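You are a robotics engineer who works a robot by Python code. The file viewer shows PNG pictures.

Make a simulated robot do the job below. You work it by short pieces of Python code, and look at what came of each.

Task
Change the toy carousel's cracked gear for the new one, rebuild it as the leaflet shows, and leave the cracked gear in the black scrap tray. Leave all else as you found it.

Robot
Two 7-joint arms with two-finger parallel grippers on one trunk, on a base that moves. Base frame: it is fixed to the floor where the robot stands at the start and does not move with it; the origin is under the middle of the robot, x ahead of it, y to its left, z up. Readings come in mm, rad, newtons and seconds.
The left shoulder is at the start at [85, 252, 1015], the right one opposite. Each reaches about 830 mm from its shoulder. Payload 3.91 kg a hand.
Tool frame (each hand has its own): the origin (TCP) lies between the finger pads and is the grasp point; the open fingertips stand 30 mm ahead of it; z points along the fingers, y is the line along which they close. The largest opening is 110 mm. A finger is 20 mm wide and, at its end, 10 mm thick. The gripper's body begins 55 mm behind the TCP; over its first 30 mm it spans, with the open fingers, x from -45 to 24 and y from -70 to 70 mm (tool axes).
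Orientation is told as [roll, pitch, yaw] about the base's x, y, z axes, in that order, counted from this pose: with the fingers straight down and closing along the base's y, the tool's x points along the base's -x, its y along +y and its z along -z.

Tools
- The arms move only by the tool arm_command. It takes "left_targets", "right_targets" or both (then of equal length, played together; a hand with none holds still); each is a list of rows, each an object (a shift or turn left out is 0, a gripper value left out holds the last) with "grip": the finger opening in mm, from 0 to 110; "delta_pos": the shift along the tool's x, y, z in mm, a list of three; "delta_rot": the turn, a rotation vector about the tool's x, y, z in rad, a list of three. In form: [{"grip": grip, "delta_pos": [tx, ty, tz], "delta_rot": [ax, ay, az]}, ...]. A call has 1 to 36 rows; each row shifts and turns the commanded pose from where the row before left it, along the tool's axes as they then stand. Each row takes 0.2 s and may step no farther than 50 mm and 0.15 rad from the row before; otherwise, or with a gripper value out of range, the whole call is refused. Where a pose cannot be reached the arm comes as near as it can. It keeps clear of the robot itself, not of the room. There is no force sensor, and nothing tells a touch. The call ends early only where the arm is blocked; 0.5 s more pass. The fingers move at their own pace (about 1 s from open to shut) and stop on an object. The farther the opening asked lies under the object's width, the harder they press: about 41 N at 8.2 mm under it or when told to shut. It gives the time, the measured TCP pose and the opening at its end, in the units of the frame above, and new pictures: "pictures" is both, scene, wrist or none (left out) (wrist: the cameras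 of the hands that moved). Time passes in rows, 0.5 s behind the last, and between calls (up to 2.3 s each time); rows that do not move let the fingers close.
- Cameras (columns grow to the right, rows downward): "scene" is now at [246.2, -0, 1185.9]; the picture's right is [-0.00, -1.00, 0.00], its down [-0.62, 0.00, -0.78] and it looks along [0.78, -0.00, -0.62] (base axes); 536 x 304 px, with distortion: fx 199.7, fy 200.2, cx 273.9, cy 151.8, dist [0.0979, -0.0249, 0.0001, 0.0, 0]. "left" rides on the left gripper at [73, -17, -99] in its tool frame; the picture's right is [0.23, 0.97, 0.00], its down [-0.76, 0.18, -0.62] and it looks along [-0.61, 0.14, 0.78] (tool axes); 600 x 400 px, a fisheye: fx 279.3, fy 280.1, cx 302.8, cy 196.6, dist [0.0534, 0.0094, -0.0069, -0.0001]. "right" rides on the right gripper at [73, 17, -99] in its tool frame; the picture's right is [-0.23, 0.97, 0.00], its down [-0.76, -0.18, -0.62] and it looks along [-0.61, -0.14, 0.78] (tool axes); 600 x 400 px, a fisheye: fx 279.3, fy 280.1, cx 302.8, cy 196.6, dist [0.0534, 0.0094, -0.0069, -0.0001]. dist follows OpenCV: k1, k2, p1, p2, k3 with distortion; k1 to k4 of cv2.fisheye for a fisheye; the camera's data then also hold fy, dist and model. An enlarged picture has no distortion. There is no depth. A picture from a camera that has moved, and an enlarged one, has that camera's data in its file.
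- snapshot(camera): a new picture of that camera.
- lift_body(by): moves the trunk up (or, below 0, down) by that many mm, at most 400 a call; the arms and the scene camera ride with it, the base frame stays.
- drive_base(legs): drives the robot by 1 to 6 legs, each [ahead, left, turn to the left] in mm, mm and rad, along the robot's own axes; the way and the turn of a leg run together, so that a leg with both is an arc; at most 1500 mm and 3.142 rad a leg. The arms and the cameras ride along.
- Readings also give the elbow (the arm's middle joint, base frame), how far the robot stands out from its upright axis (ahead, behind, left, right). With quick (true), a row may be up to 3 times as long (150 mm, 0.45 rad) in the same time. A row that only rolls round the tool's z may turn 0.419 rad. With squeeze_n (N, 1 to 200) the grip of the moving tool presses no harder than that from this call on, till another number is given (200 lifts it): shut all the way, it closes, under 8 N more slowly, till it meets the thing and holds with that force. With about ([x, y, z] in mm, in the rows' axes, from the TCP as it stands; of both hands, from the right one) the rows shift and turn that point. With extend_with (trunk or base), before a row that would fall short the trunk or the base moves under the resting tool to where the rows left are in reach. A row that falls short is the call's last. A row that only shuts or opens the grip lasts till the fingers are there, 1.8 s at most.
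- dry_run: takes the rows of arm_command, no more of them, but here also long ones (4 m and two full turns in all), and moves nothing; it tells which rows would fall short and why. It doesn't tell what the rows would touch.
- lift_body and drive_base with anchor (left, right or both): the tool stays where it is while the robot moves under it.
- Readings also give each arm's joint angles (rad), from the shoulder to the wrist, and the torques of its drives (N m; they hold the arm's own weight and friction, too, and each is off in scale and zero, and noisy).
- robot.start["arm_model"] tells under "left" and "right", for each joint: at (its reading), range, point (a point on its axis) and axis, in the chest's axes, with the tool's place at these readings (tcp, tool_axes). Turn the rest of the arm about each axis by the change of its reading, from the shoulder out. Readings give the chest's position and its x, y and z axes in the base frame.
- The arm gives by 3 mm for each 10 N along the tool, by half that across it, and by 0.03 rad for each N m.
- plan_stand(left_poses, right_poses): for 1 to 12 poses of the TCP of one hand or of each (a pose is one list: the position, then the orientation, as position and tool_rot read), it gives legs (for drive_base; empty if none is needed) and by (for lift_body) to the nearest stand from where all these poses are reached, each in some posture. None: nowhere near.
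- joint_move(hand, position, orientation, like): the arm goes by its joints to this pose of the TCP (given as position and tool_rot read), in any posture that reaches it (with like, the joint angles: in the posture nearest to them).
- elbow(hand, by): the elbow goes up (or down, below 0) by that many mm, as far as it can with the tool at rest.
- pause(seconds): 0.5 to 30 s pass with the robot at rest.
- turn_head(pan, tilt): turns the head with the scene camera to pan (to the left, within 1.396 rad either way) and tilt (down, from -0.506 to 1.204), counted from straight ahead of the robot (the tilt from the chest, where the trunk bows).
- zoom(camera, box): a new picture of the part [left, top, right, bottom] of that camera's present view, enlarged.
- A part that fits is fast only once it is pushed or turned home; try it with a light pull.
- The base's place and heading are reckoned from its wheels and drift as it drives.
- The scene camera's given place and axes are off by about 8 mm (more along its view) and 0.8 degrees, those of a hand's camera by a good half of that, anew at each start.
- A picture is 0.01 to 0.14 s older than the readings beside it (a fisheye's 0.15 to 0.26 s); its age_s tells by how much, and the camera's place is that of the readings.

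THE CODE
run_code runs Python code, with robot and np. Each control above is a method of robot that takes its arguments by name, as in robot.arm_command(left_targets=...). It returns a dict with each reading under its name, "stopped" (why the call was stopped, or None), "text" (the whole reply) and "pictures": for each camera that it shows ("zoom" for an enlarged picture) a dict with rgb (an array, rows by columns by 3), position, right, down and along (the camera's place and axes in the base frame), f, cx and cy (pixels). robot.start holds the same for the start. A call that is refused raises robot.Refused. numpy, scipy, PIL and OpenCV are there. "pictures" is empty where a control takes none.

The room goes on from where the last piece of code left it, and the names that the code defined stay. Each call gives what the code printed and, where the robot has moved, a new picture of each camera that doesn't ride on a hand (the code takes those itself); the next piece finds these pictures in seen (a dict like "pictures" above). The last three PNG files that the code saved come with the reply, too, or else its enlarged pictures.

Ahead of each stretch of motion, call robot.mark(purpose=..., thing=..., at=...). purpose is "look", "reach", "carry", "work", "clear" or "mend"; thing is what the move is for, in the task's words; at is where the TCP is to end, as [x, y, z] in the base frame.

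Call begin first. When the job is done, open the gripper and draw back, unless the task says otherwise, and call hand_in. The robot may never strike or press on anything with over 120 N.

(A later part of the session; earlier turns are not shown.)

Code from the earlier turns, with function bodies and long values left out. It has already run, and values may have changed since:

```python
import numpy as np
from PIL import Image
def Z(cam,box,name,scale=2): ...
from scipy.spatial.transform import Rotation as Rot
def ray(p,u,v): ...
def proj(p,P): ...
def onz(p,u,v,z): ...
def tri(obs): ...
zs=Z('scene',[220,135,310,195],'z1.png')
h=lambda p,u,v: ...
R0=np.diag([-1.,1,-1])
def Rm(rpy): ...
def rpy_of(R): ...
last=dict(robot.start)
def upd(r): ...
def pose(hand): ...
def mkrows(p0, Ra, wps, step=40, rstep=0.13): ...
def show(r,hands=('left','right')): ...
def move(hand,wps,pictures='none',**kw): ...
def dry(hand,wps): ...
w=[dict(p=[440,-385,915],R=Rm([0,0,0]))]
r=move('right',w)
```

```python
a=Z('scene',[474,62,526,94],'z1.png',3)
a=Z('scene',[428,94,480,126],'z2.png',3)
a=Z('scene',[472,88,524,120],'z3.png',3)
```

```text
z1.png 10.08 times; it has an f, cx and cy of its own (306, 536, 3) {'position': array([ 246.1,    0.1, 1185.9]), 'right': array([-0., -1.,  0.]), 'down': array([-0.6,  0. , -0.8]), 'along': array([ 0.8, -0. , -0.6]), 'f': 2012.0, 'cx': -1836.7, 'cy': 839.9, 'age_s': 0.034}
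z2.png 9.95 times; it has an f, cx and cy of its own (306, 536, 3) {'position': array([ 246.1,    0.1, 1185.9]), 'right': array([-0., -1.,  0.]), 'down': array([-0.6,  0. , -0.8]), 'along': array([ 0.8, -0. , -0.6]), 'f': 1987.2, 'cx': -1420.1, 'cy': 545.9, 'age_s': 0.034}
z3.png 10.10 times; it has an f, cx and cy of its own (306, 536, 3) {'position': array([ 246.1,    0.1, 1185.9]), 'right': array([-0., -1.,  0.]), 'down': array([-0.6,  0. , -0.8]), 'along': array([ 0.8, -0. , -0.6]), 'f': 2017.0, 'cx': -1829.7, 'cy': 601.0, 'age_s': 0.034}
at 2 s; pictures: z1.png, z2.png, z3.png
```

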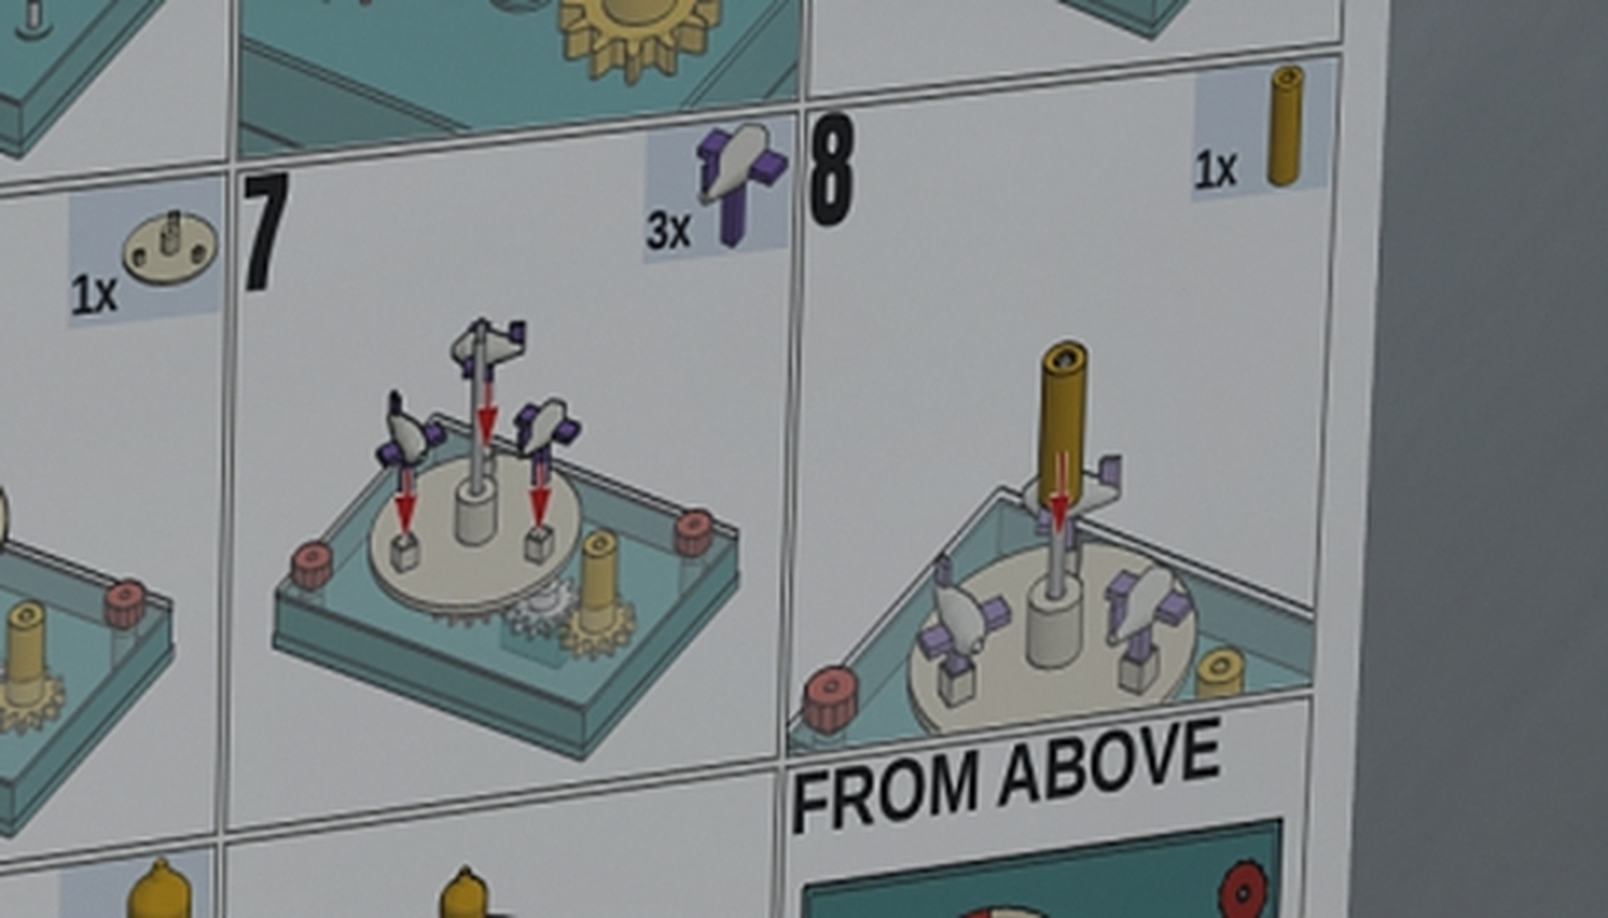

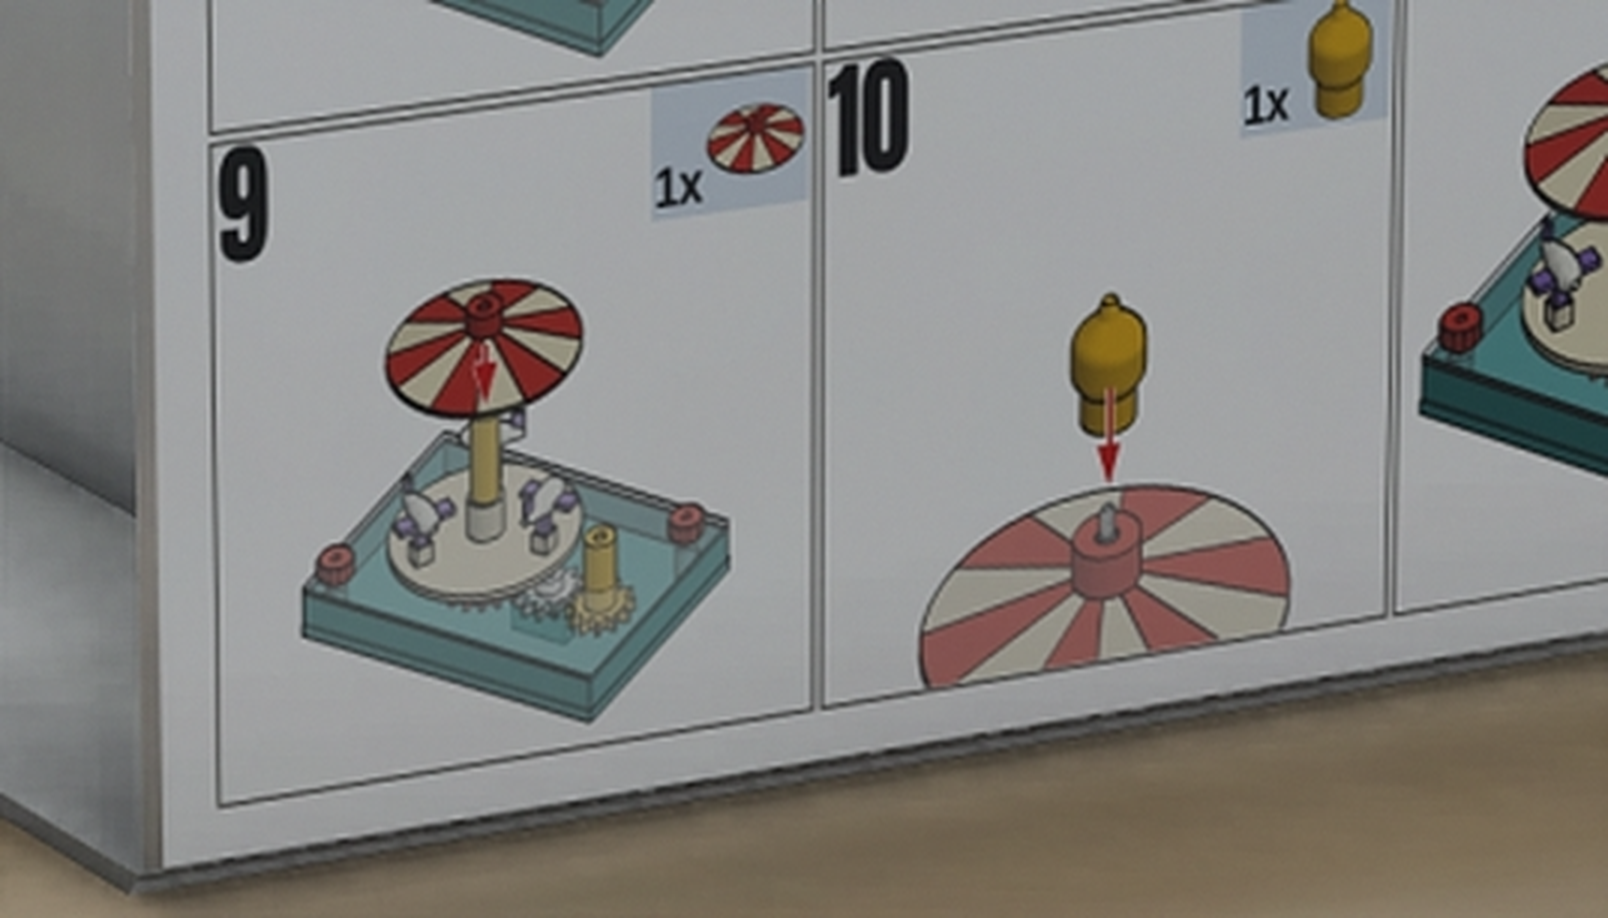

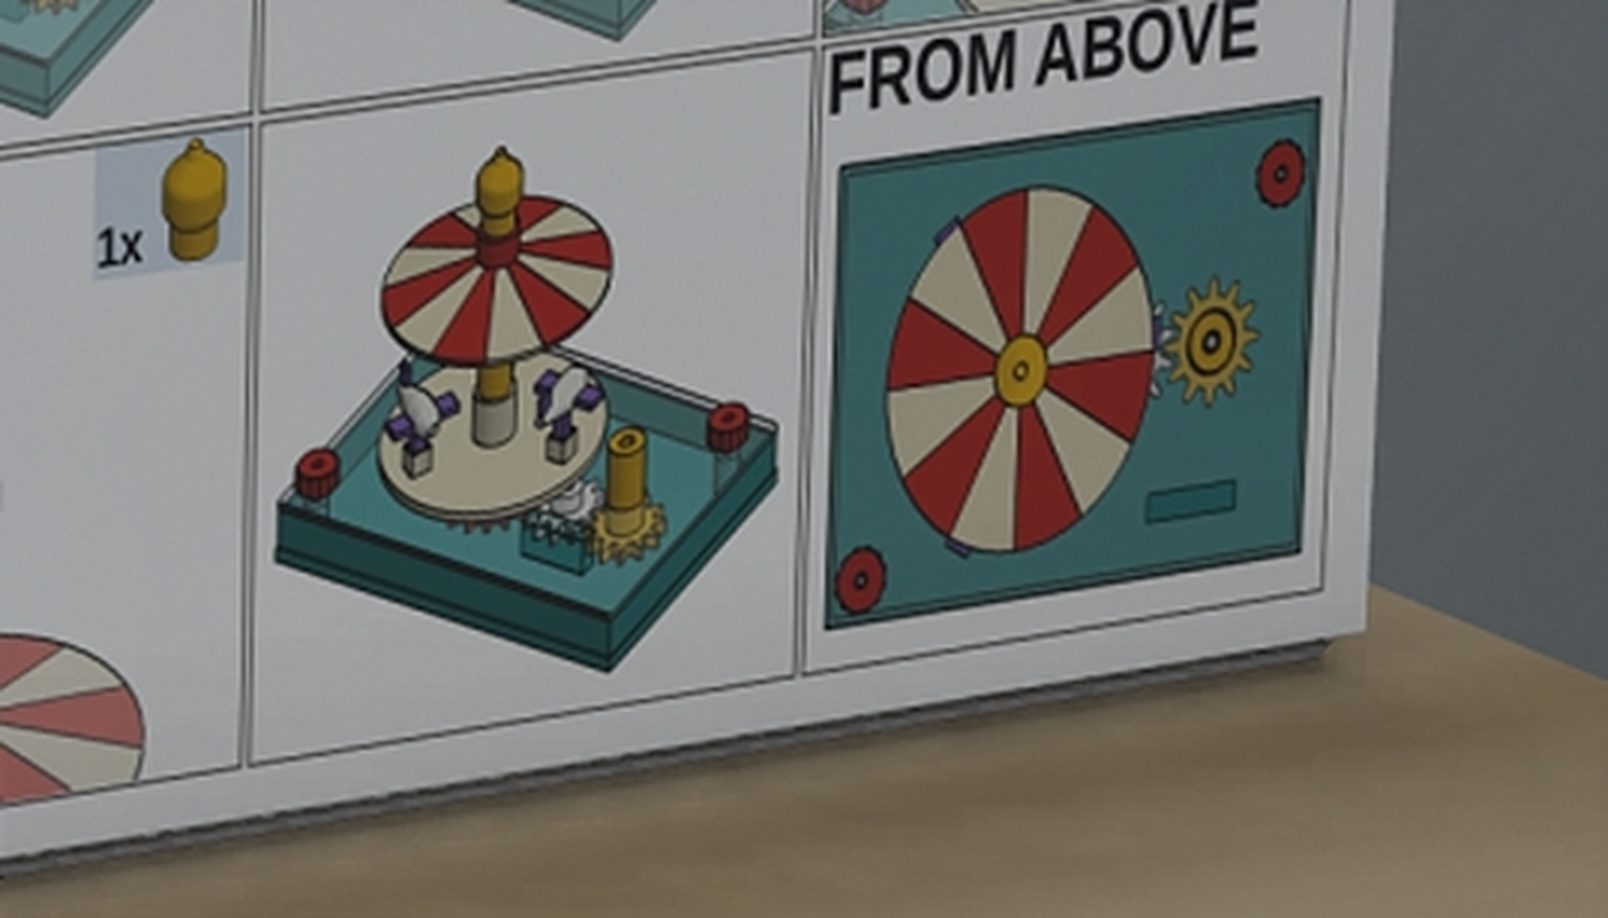

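```python
def Z(cam,box,name=None,scale=2):
    r=robot.zoom(camera=cam,box=[float(b) for b in box])
    p=r['pictures']['zoom'];p['cam']=cam;p['scale']=scale
    if name:
        im=Image.fromarray(p['rgb'])
        if scale!=1: im=im.resize((im.width*scale,im.height*scale),Image.LANCZOS)
        im.save(name)
    return p
s0a=Z('scene',[215,100,285,150],'z1.png',3)
s0b=Z('scene',[178,108,228,142],'z2.png',2)
s0c=Z('scene',[325,95,385,130],'z3.png',2)
print(robot.dry_run(right_targets=[{'delta_pos':[-500,0,0]}])['text'])
```

```text
right hand would fall short: row 1 (row 1: the arm is stretched; short by 232.0 mm and 0.0 rad; no clear posture reaches the last pose from here; it does with the base 300.0 mm ahead and 0.0 to the left; with extend_with the robot looks for a place from which the rows are in reach)
at 2 s; pictures: scene, z1.png, z2.png, z3.png
```

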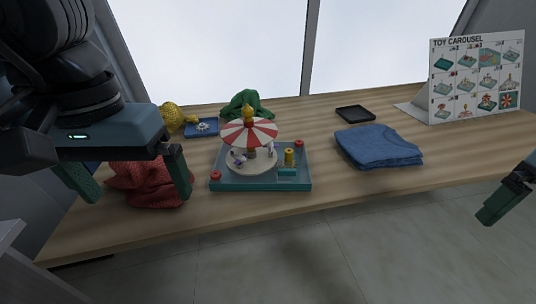

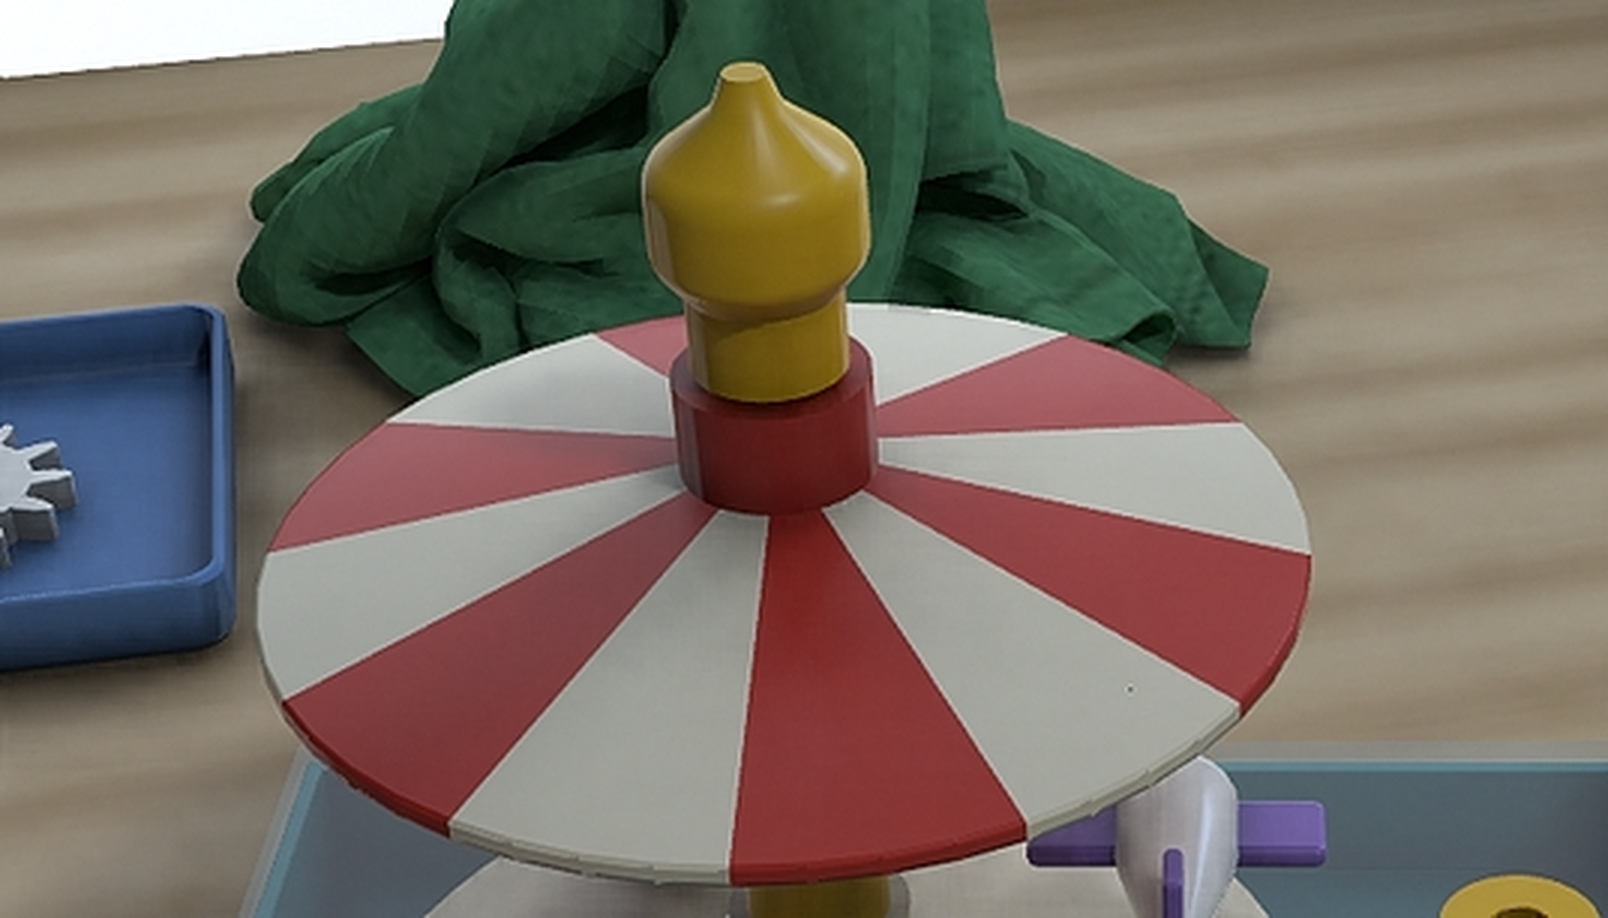

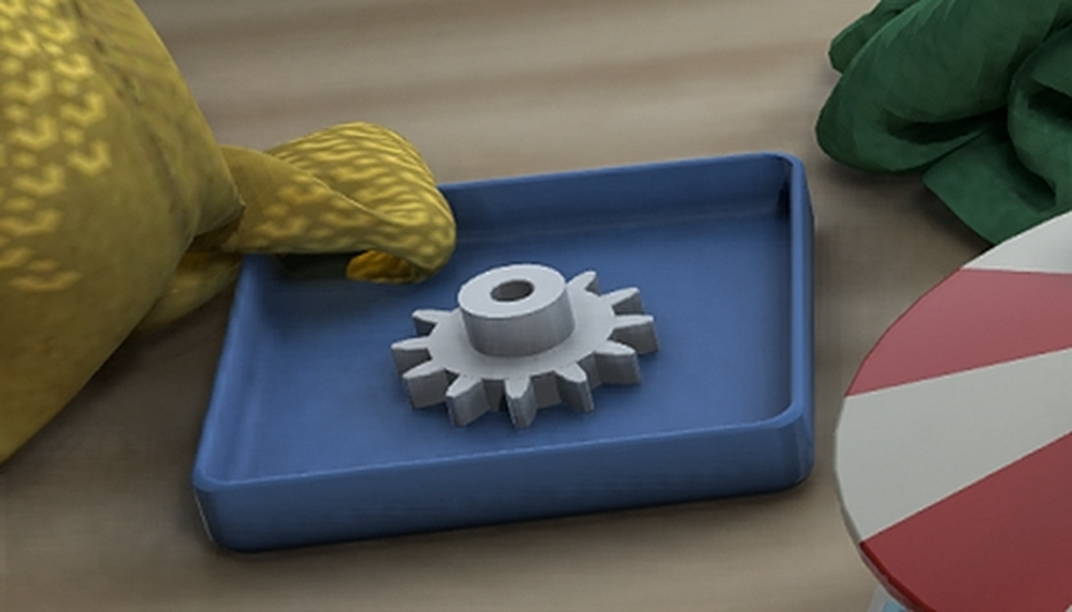

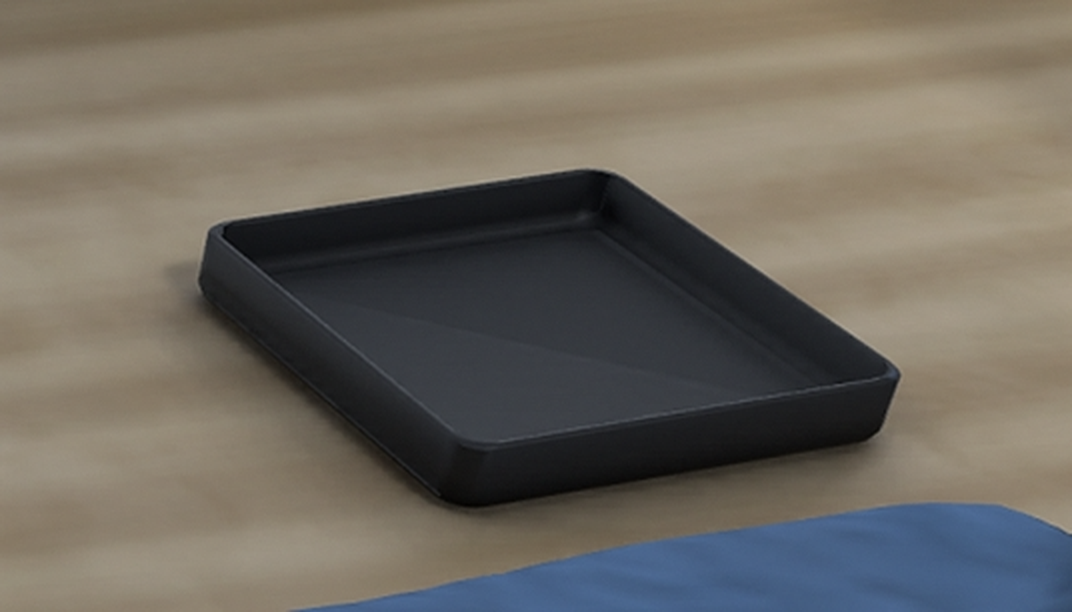

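```python
def H(p,u,v):
    s=p.get('scale',2);return (p,(u+0.5)/s-0.5,(v+0.5)/s-0.5)
def zat(o,xy):
    # height at which the ray passes closest to a vertical line
    c,d=ray(*o);t=((np.array(xy)-c[:2])@d[:2])/(d[:2]@d[:2]);P=c+t*d;return P
ax=(706,67)
for n,o in dict(tip=H(s0a,742,72),bulb_top=H(s0a,755,180),bulb_bot=H(s0a,760,250),fin_bot=H(s0a,771,358),hub_top=H(s0a,772,372),hub_bot=H(s0a,779,455),rim=H(s0a,784,575),plat=H(zs,394,215),plat_hub_top=H(zs,391,147)).items(): print(n,zat(o,ax))
def wid(p,u1,u2,v,P):
    c,d1=ray(*H(p,u1,v));_,d2=ray(*H(p,u2,v));return np.linalg.norm(np.array(P)-c)*np.arccos(d1@d2)
print('bulb',wid(s0a,642,870,215,[706,67,945]),'neck',wid(s0a,690,849,330,[706,67,920]),'hub',wid(s0a,674,877,410,[706,67,905]),'canopy',wid(s0a,257,1312,575,[706,67,885]))
print('plat',wid(zs,131,661,235,[706,67,795]),'phub',wid(zs,343,445,180,[706,67,810]),'sleeve',wid(zs,352,430,140,[706,67,825]))
print('knob',onz(*H(zs,781,156),820),'nutB',onz(*H(zs,884,67),803),'nutA',onz(*H(zs,30,391),803))
print('gear',onz(*H(s0b,512,290),772),wid(s0b,458,570,292,[920,280,772]),wid(s0b,391,657,338,[920,280,762]))
print('scrap',onz(*H(s0c,545,360),753))
AM=robot.start['arm_model']
def fk(hand,q,cp,cA):
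    m=AM[hand];R=np.eye(3);t=np.zeros(3);pts=[]
    for i in range(7):
        a=np.array(m['axis'][i]);a=a/np.linalg.norm(a);pt=np.array(m['point'][i])
        pts.append(R@pt+t)
        Ri=Rot.from_rotvec(a*(q[i]-m['at'][i])).as_matrix()
        t=R@(pt-Ri@pt)+t;R=R@Ri
    C=np.array(cA).T
    return C@(R@np.array(m['tcp'])+t)+cp, C@R@np.array(m['tool_axes']).T,[C@x+cp for x in pts]
p,R,pts=fk('right',last['right_joint angles'],np.array(last['chest position']),last['chest axes']);print(p,rpy_of(R),pts)
```

```text
tip [706.   66.7 970.9]
bulb_top [706.1  66.3 955. ]
bulb_bot [706.1  66.5 944.5]
fin_bot [706.1  66.3 927.6]
hub_top [706.1  66.3 925.3]
hub_bot [706.1  66.4 911.8]
rim [706.   67.2 891.5]
plat [706.   67.3 805. ]
plat_hub_top [706.1  66.4 829.9]
bulb 31.12757739156362 neck 22.34599263898109 hub 29.037255490750272 canopy 153.84683191836535
plat 153.94683628796335 phub 29.314157094888653 sleeve 22.059206408236737
knob [714.6 -45.  820. ] nutB [782.7 -82.9 803. ] nutA [635.5 157.5 803. ]
gear [944.8 285.8 772. ] 22.8505008749511 54.7446611298539
scrap [1048. -359.  753.]
[ 441.6 -385.8  914.7] [ 0. -0.  0.] [array([  84.6, -181.3, 1015.7]), array([  84.6, -251.3, 1015.7]), array([ 111.1, -347.6, 1017.1]), array([ 200.8, -564.4, 1028.5]), array([ 290.8, -522.6, 1055.6]), array([ 440.8, -385.9, 1104.7]), array([ 441.1, -385.9, 1049.7])]
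at 2 s; pictures: none, as the robot has not moved
```

```python
for x in [680,700,730,760,800,850,900]:
    r=robot.plan_stand(left_poses=[[x,252,775,0,0,0]]);print(x,r['text'].replace('\n',' '))
for z in [300,500,600,700,1100,1200]:
    r=robot.plan_stand(left_poses=[[700,252,z,0,0,0]]);print('z',z,r['text'].replace('\n',' '))
```

```text
680 legs: [[75.0, 0.0, 0.0]] by: -100.0
700 legs: [[150.0, 0.0, 0.0]] by: 0.0
730 legs: [[150.0, 0.0, 0.0]] by: 0.0
760 legs: [[150.0, 0.0, 0.0]] by: -100.0
800 legs: [[225.0, 0.0, 0.0]] by: 0.0
850 legs: [[300.0, 0.0, 0.0]] by: 0.0
900 legs: [[300.0, 0.0, 0.0]] by: 0.0
z 300 legs: [[150.0, 0.0, 0.0]] by: -200.0
z 500 legs: [[75.0, 0.0, 0.0]] by: -200.0
z 600 legs: [[150.0, 0.0, 0.0]] by: 0.0
z 700 legs: [[150.0, 0.0, 0.0]] by: 0.0
z 1100 legs: [[150.0, 0.0, 0.0]] by: 100.0
z 1200 legs: [[225.0, 0.0, 0.0]] by: 100.0
at 2 s; pictures: scene
```

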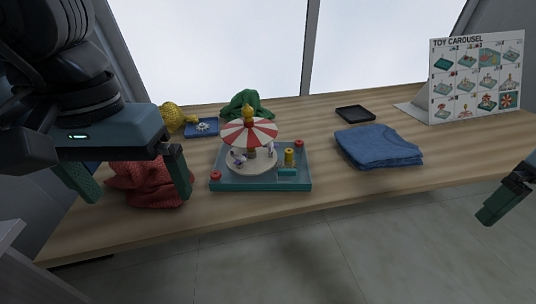

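```python
robot.mark(purpose='look',thing='floor before the table and the carousel',at=last['right_position'])
r=upd(robot.turn_head(pan=0.0,tilt=1.15));print(r['text'])
s1=r['pictures']['scene'];print({k:v for k,v in s1.items() if k!='rgb'})
Image.fromarray(s1['rgb']).resize((1072,608),Image.LANCZOS).save('z1.png')
```

```text
time: 3.0
left_position: [443.2, 183.3, 974.7]
left_tool_rot: [-0.001, 0.0, 0.0]
left_grip_width: 110.4
left_joint angles: [2.175, 0.702, -1.08, 2.011, -1.353, 2.011, -1.785]
left_joint torques: [16.72, -0.71, 6.75, -1.95, 0.03, 0.02, -0.03]
left_elbow: [357.9, 444.3, 1026.8]
right_position: [443.4, -385.4, 914.3]
right_tool_rot: [0.001, -0.002, 0.0]
right_grip_width: 110.2
right_joint angles: [2.236, 1.299, -1.351, 2.021, 1.703, -1.808, 0.738]
right_joint torques: [9.08, -0.92, 8.05, -1.52, 0.07, 0.02, -0.02]
right_elbow: [200.0, -565.7, 1026.4]
trunk travel left (down, up): [-275.0, 239.0]
robot x, y, heading: [-1.7, 0.1, -0.002]
stands out: [494.0, 319.0, 522.0, 635.0]
chest position: [68.2, 0.6, 1027.1]
chest axes: [[0.8201, 0.0, -0.5723], [0.0, 1.0, 0.0], [0.5723, 0.0, 0.8201]]
head pan, tilt: [0.0, 1.15]
{'position': array([ 215.8,   -0. , 1147.4]), 'right': array([-0., -1.,  0.]), 'down': array([-0.9,  0. , -0.4]), 'along': array([ 0.4, -0. , -0.9]), 'f': 199.7, 'cx': 273.9, 'cy': 151.8, 'fy': 200.2, 'dist': array([ 0.1, -0. ,  0. ,  0. ,  0. ]), 'model': 'radial', 'age_s': 0.026}
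at 3 s; pictures: scene, z1.png
```

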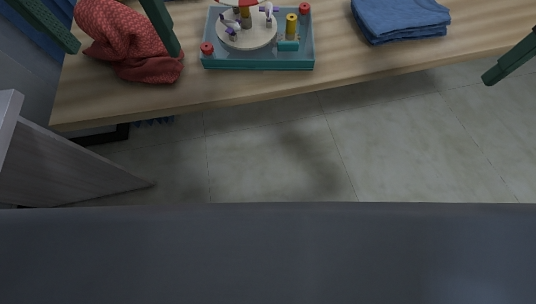

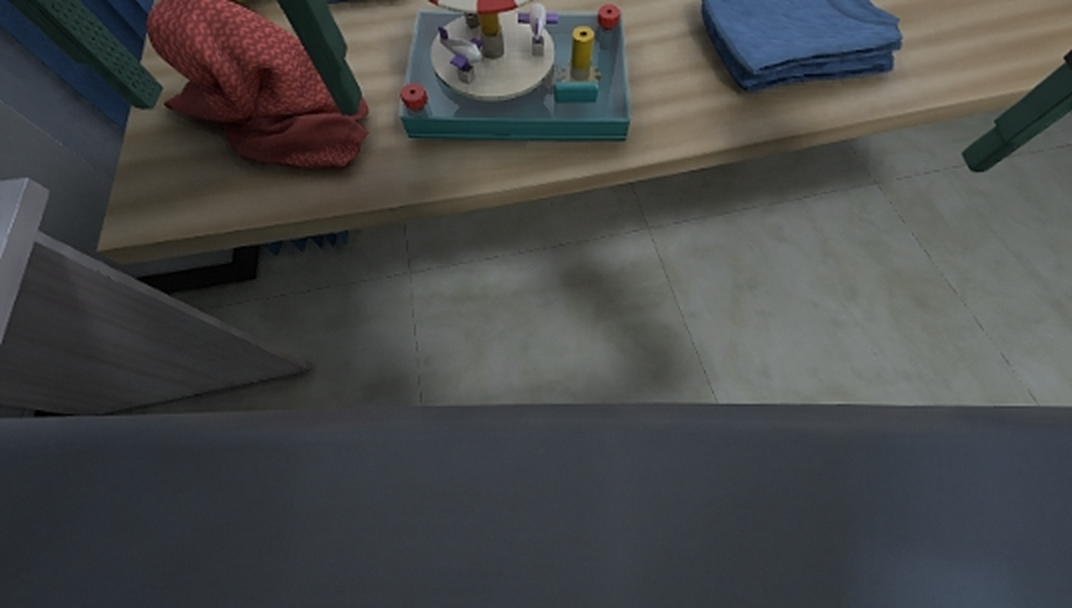

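```python
from scipy.optimize import least_squares
def Rl(yaw,lean): # fingers lean forward (away from the hand camera side) by lean, heading yaw; degrees
    return Rm([0,-np.radians(lean),np.radians(yaw)])
print(Rl(0,30)[:,2],Rl(90,30)[:,2],Rl(90,0)[:,0])
cA0=last['chest axes'];cp0=np.array(last['chest position'])
def ik(hand,p,R,cp,cA=cA0,q0=None,ntry=3):
    rg=np.array(AM[hand]['range']);mid=rg.mean(1);hw=(rg[:,1]-rg[:,0])/2
    best=None;rs=np.random.RandomState(0)
    base=np.array(AM[hand]['at']) if q0 is None else np.array(q0)
    for k in range(ntry):
        qi=np.clip(base+(rs.randn(7)*0.4 if k else 0),rg[:,0]+.02,rg[:,1]-.02)
        def f(q):
            P,Q,_=fk(hand,q,cp,cA)
            return np.r_[(P-p)/5,Rot.from_matrix(R.T@Q).as_rotvec()*30,0.3*np.maximum(0,0.5-(hw-abs(q-mid)))]
        s=least_squares(f,qi,bounds=(rg[:,0],rg[:,1]),max_nfev=60)
        if best is None or s.cost<best.cost: best=s
    q=best.x;P,Q,pts=fk(hand,q,cp,cA)
    return q,np.linalg.norm(P-p),(hw-abs(q-mid)),pts[3]
tests=[('left','fin',[706,67,1000],0,0),('left','sleeve',[706,67,1030],0,0),('left','nutA',[632,156,815],0,0),('left','gear',[712,5,795],90,10),('left','gearup',[712,5,880],90,10),('left','new',[945,286,795],0,10),('left','scrapL',[1030,-345,795],-30,35),('right','scrapR',[1030,-345,795],0,20),('right','nutB',[783,-83,815],30,0),('right','cover',[655,-40,815],90,0),('right','coverup',[655,-40,985],90,0),('right','plat',[694,60,835],30,45),('right','platup',[694,60,990],30,45),('right','platdown',[890,-110,790],30,45),('left','canopydown',[905,110,800],0,0)]
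np.set_printoptions(precision=2,suppress=True,linewidth=160)
for st in [(300,-30),(340,-220)]:
    print(st)
    for hd,n,p,yw,ln in tests:
        q,e,m,el=ik(hd,np.array(p,float),Rl(yw,ln),cp0+[st[0],st[1],0],ntry=2)
        print(f'{hd:5s} {n:10s} err {e:5.1f} margin {m.min():.2f} j{m.argmin()+1}',q,el.round())
```

```text
[ 0.5  0.  -0.9] [ 0.   0.5 -0.9] [-0. -1.  0.]
(300, -30)
left  fin        err   0.0 margin 0.33 j6 [ 2.61  0.54 -1.49  2.   -1.11  1.68 -1.64] [ 657.  368. 1143.]
left  sleeve     err   0.0 margin 0.27 j6 [ 2.65  0.53 -1.46  1.94 -1.06  1.73 -1.66] [ 653.  364. 1156.]
left  nutA       err   0.0 margin 0.00 j4 [ 2.24  0.89 -1.67  2.51 -1.6   1.51 -1.53] [ 616.  464. 1025.]
left  gear       err   0.0 margin 0.50 j6 [ 2.31  0.24 -1.81  1.93 -1.5   1.51  0.1 ] [ 713.  272. 1053.]
left  gearup     err   0.0 margin 0.45 j1 [ 2.51  0.25 -1.75  1.93 -1.29  1.55  0.05] [ 698.  276. 1118.]
left  new        err   0.0 margin 0.46 j7 [ 2.02  0.77 -1.42  1.38 -1.79  1.45 -2.54] [641. 434. 980.]
left  scrapL     err  85.7 margin 0.00 j2 [ 1.98 -0.4  -1.57  0.59 -2.15  0.57 -2.48] [673.  65. 956.]
right scrapR     err   0.0 margin 0.54 j6 [ 1.8   0.51 -0.88  1.04  0.9  -1.47  0.34] [ 671. -424.  920.]
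right nutB       err   0.0 margin 0.50 j6 [ 2.21  0.39 -1.64  1.8   1.59 -1.51  0.88] [ 704. -381. 1024.]
right cover      err   0.0 margin 0.38 j4 [ 2.21  0.27 -1.63  2.13  1.57 -1.51  0.29] [ 713. -343. 1025.]
right coverup    err   0.0 margin 0.38 j6 [ 2.58  0.28 -1.44  2.    2.02 -1.62  0.19] [ 686. -346. 1146.]
right plat       err   0.0 margin 0.29 j4 [ 2.19  0.08 -1.74  2.22  0.69 -1.51  1.71] [ 719. -278. 1014.]
right platup     err   0.0 margin 0.34 j4 [ 2.49  0.12 -1.42  2.17  1.14 -1.53  1.58] [ 701. -290. 1123.]
right platdown   err   0.0 margin 0.58 j4 [ 1.62  0.61 -1.16  1.94  0.67 -1.16  0.72] [ 636. -448.  872.]
left  canopydown err   0.0 margin 0.50 j6 [ 2.17  0.44 -1.63  1.37 -1.57  1.51 -2.21] [ 698.  338. 1010.]
(340, -220)
left  fin        err   0.0 margin 0.14 j6 [ 2.61  1.15 -1.42  2.24 -1.08  1.87 -1.96] [ 571.  325. 1087.]
left  sleeve     err   0.0 margin 0.08 j6 [ 2.64  1.12 -1.37  2.18 -1.03  1.93 -1.96] [ 576.  319. 1097.]
left  nutA       err   5.6 margin 0.00 j4 [ 2.38  1.7  -1.81  2.51 -1.57  1.58 -2.33] [ 412.  366. 1006.]
left  gear       err   0.0 margin 0.14 j4 [ 2.39  0.86 -1.93  2.38 -1.63  1.51 -0.07] [ 659.  267. 1056.]
left  gearup     err   0.0 margin 0.15 j4 [ 2.55  0.89 -1.79  2.37 -1.37  1.63 -0.13] [ 644.  272. 1095.]
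left  new        err   0.0 margin 0.05 j7 [ 2.09  1.09 -1.54  1.27 -1.63  1.34 -2.95] [ 605.  313. 1001.]
left  scrapL     err   0.0 margin 0.25 j2 [ 2.08 -0.15 -1.63  0.85 -1.95  0.95 -2.53] [747. -48. 982.]
right scrapR     err   0.0 margin 0.50 j6 [ 1.88  0.32 -1.17  1.24  0.94 -1.51  0.81] [ 738. -550.  931.]
right nutB       err   0.0 margin 0.24 j2 [ 2.2  -0.16 -1.62  1.4   1.6  -1.52  1.03] [ 749. -389. 1020.]
right cover      err   0.0 margin 0.08 j2 [ 2.2  -0.32 -1.61  1.6   1.58 -1.52  0.35] [ 731. -339. 1019.]
right coverup    err   0.0 margin 0.10 j2 [ 2.62 -0.3  -1.43  1.47  1.99 -1.61  0.24] [ 702. -344. 1151.]
right plat       err  10.1 margin 0.00 j2 [ 1.88 -0.4  -1.57  1.68  0.52 -1.56  1.45] [ 706. -314.  930.]
right platup     err   6.6 margin 0.00 j2 [ 2.78 -0.4  -1.57  1.6   1.31 -1.24  1.63] [ 668. -314. 1182.]
right platdown   err   0.0 margin 0.53 j2 [ 1.89  0.13 -1.54  1.71  0.58 -1.24  1.16] [ 745. -484.  922.]
left  canopydown err   0.0 margin 0.50 j6 [ 2.16  0.93 -1.62  1.61 -1.58  1.51 -2.46] [ 648.  281. 1010.]
at 3 s; pictures: none, as the robot has not moved
```

```python
robot.mark(purpose='reach',thing='toy carousel',at=[718,183,975])
r=upd(robot.drive_base(legs=[[275,0,0]]));print(r['text'])
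s2=r['pictures']['scene']
def snap(cam,name=None,scale=2):
    p=robot.snapshot(camera=cam)['pictures'][cam];p['cam']=cam;p['scale']=scale
    if name: Image.fromarray(p['rgb']).resize((p['rgb'].shape[1]*scale,p['rgb'].shape[0]*scale),Image.LANCZOS).save(name)
    return p
s2=snap('scene','z1.png');l2=snap('left','z2.png');r2=snap('right','z3.png')
```

```text
time: 5.3
left_position: [719.6, 184.6, 973.6]
left_tool_rot: [-0.001, 0.0, 0.002]
left_grip_width: 110.4
left_joint angles: [2.175, 0.702, -1.08, 2.011, -1.353, 2.011, -1.785]
left_joint torques: [16.64, -0.69, 6.55, -2.2, 0.09, 0.05, -0.06]
left_elbow: [632.3, 448.4, 1026.8]
right_position: [719.3, -384.7, 913.4]
right_tool_rot: [0.001, -0.002, 0.002]
right_grip_width: 110.2
right_joint angles: [2.236, 1.299, -1.351, 2.021, 1.703, -1.808, 0.738]
right_joint torques: [8.98, -0.72, 7.62, -1.83, 0.1, -0.1, -0.01]
right_elbow: [479.7, -564.7, 1028.9]
trunk travel left (down, up): [-275.0, 239.0]
robot x, y, heading: [275.4, -0.5, -0.003]
stands out: [495.0, 318.0, 522.0, 635.0]
chest position: [345.8, 0.4, 1026.9]
chest axes: [[0.8197, 0.0012, -0.5728], [-0.0015, 1.0, 0.0], [0.5728, 0.0009, 0.8197]]
head pan, tilt: [0.0, 1.15]
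at 5 s; pictures: scene, z1.png, z2.png, z3.png
```

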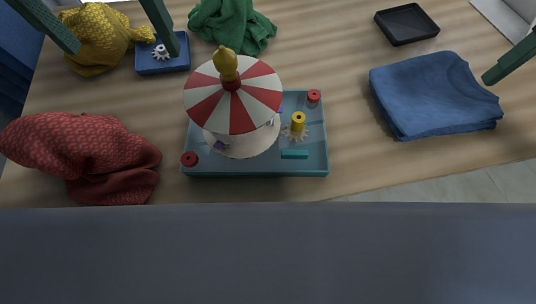

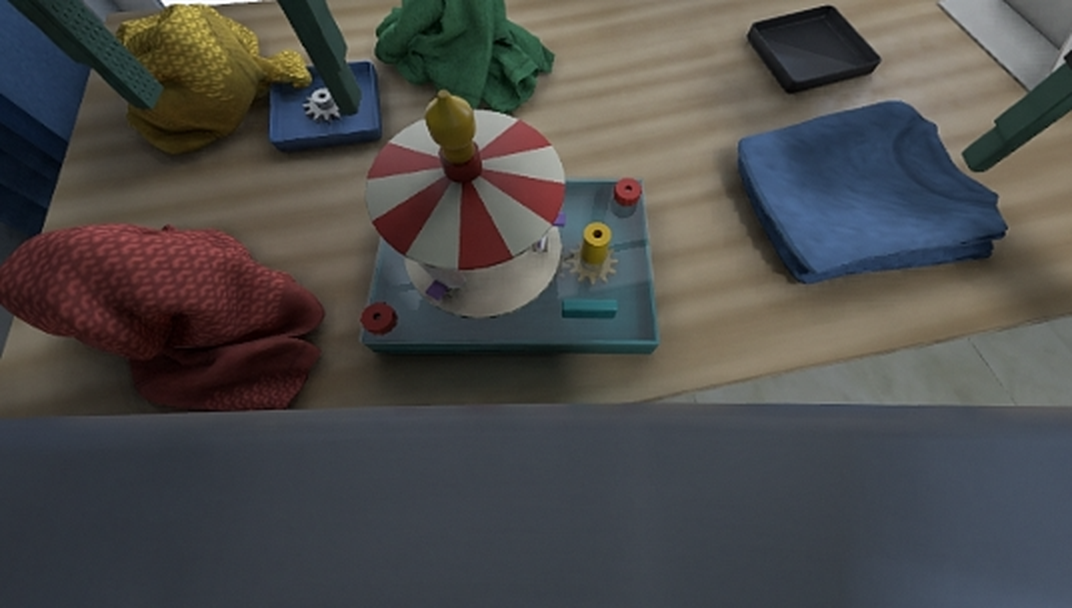

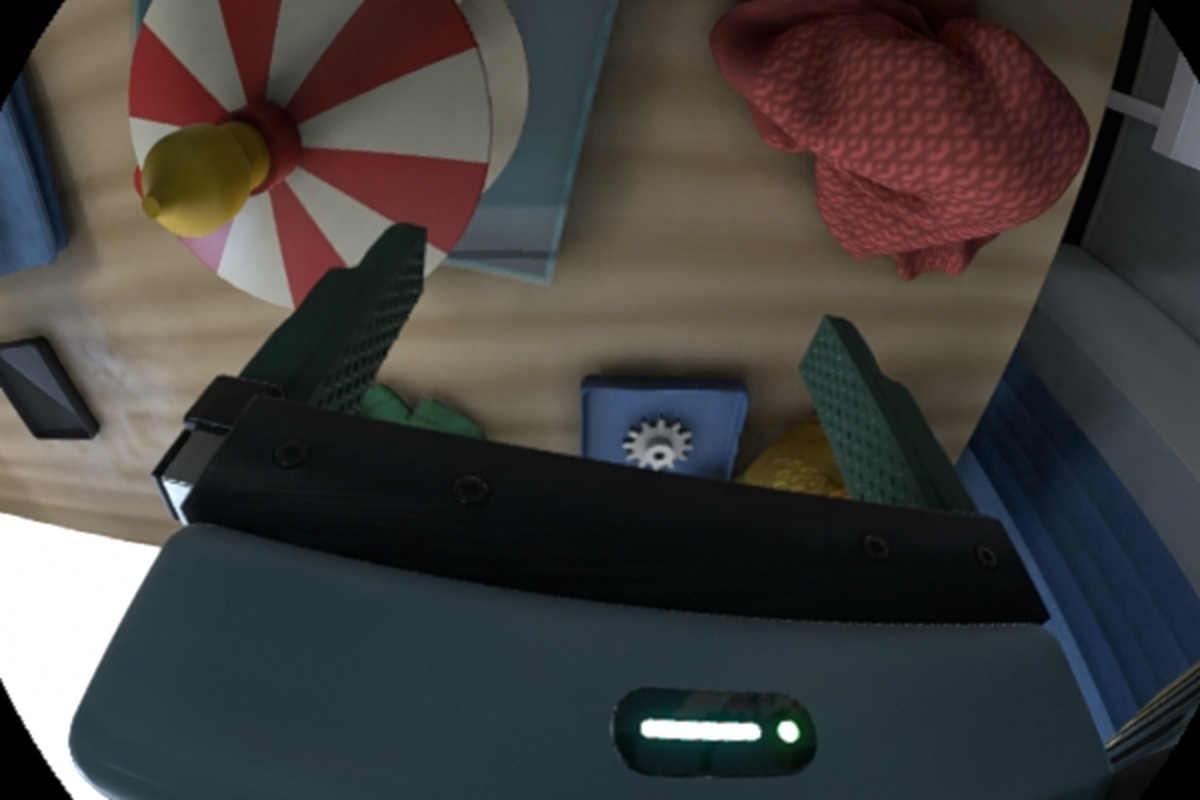

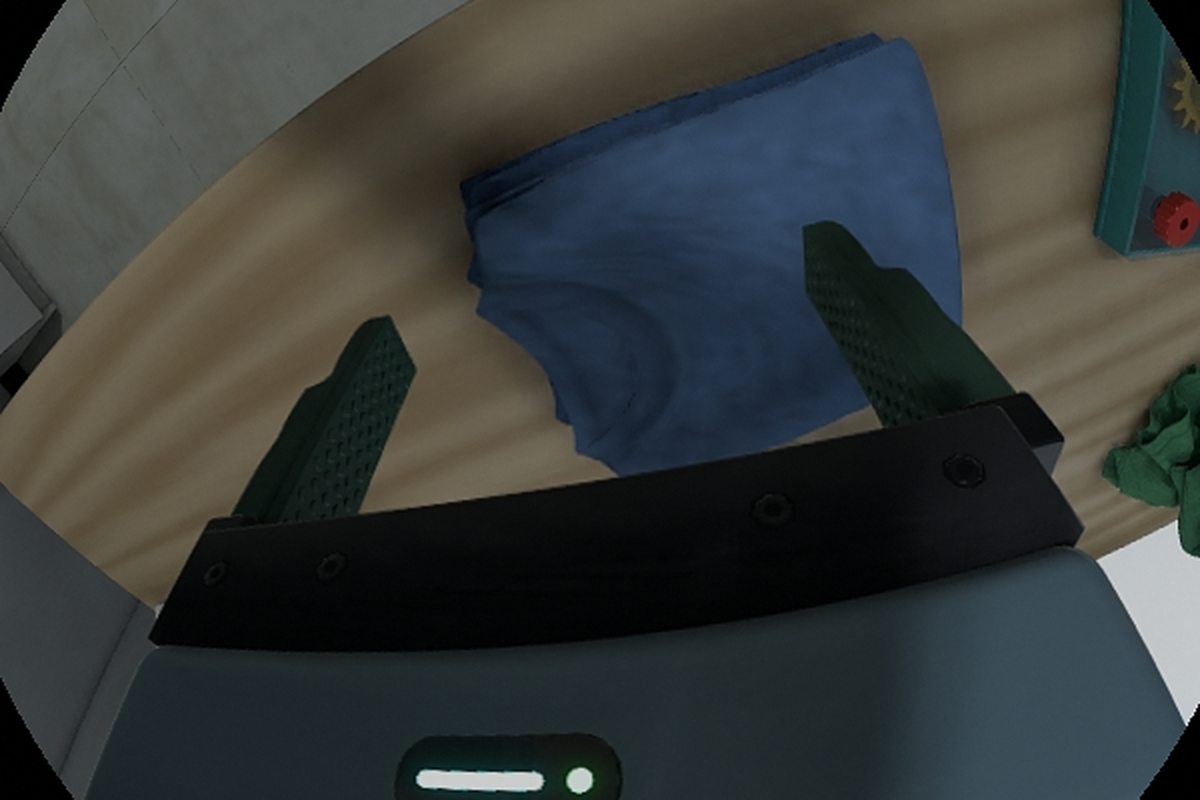

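```python
lf1=Z('left',[130,105,230,205],'z1.png')
lf2=Z('left',[385,150,485,250],'z2.png')
def toolcam(p,hand):
    P,R=pose(hand)
    return dict(p,position=R.T@(p['position']-P),right=R.T@p['right'],down=R.T@p['down'],along=R.T@p['along'])
np.set_printoptions(precision=4)
for p in(lf1,lf2):
    t=toolcam(p,'left');print(t['position'],t['right'],t['down'],t['along'],p['f'],p['cx'],p['cy'])
    print(proj(t,[[10,-55.2,30],[-10,-55.2,30],[10,55.2,30],[-10,55.2,30]])*2+.5)
t=toolcam(r2,'right');print(t['position'],t['right'],t['down'],t['along'])
```

```text
[ 73.4355 -17.7524 -99.1823] [ 0.2266  0.974  -0.0018] [-0.7625  0.1762 -0.6227] [-0.6061  0.1425  0.7825] 1328.4 952.9 529.5
[[ 895.1316  293.9185]
 [ 896.6282  634.2423]
 [2906.7006  718.8714]
 [2757.575   994.3725]]
[ 73.4355 -17.7524 -99.1823] [ 0.2266  0.974  -0.0018] [-0.7625  0.1762 -0.6227] [-0.6061  0.1425  0.7825] 1338.9 -404.0 281.0
[[-1826.661   -209.1329]
 [-1825.1525   133.8809]
 [  200.8081   219.179 ]
 [   50.5037   496.8577]]
[  75.3659   16.7517 -100.5342] [-0.2271  0.9738  0.0043] [-0.7627 -0.1752 -0.6227] [-0.6055 -0.1447  0.7825]
at 5 s; pictures: z1.png, z2.png
```

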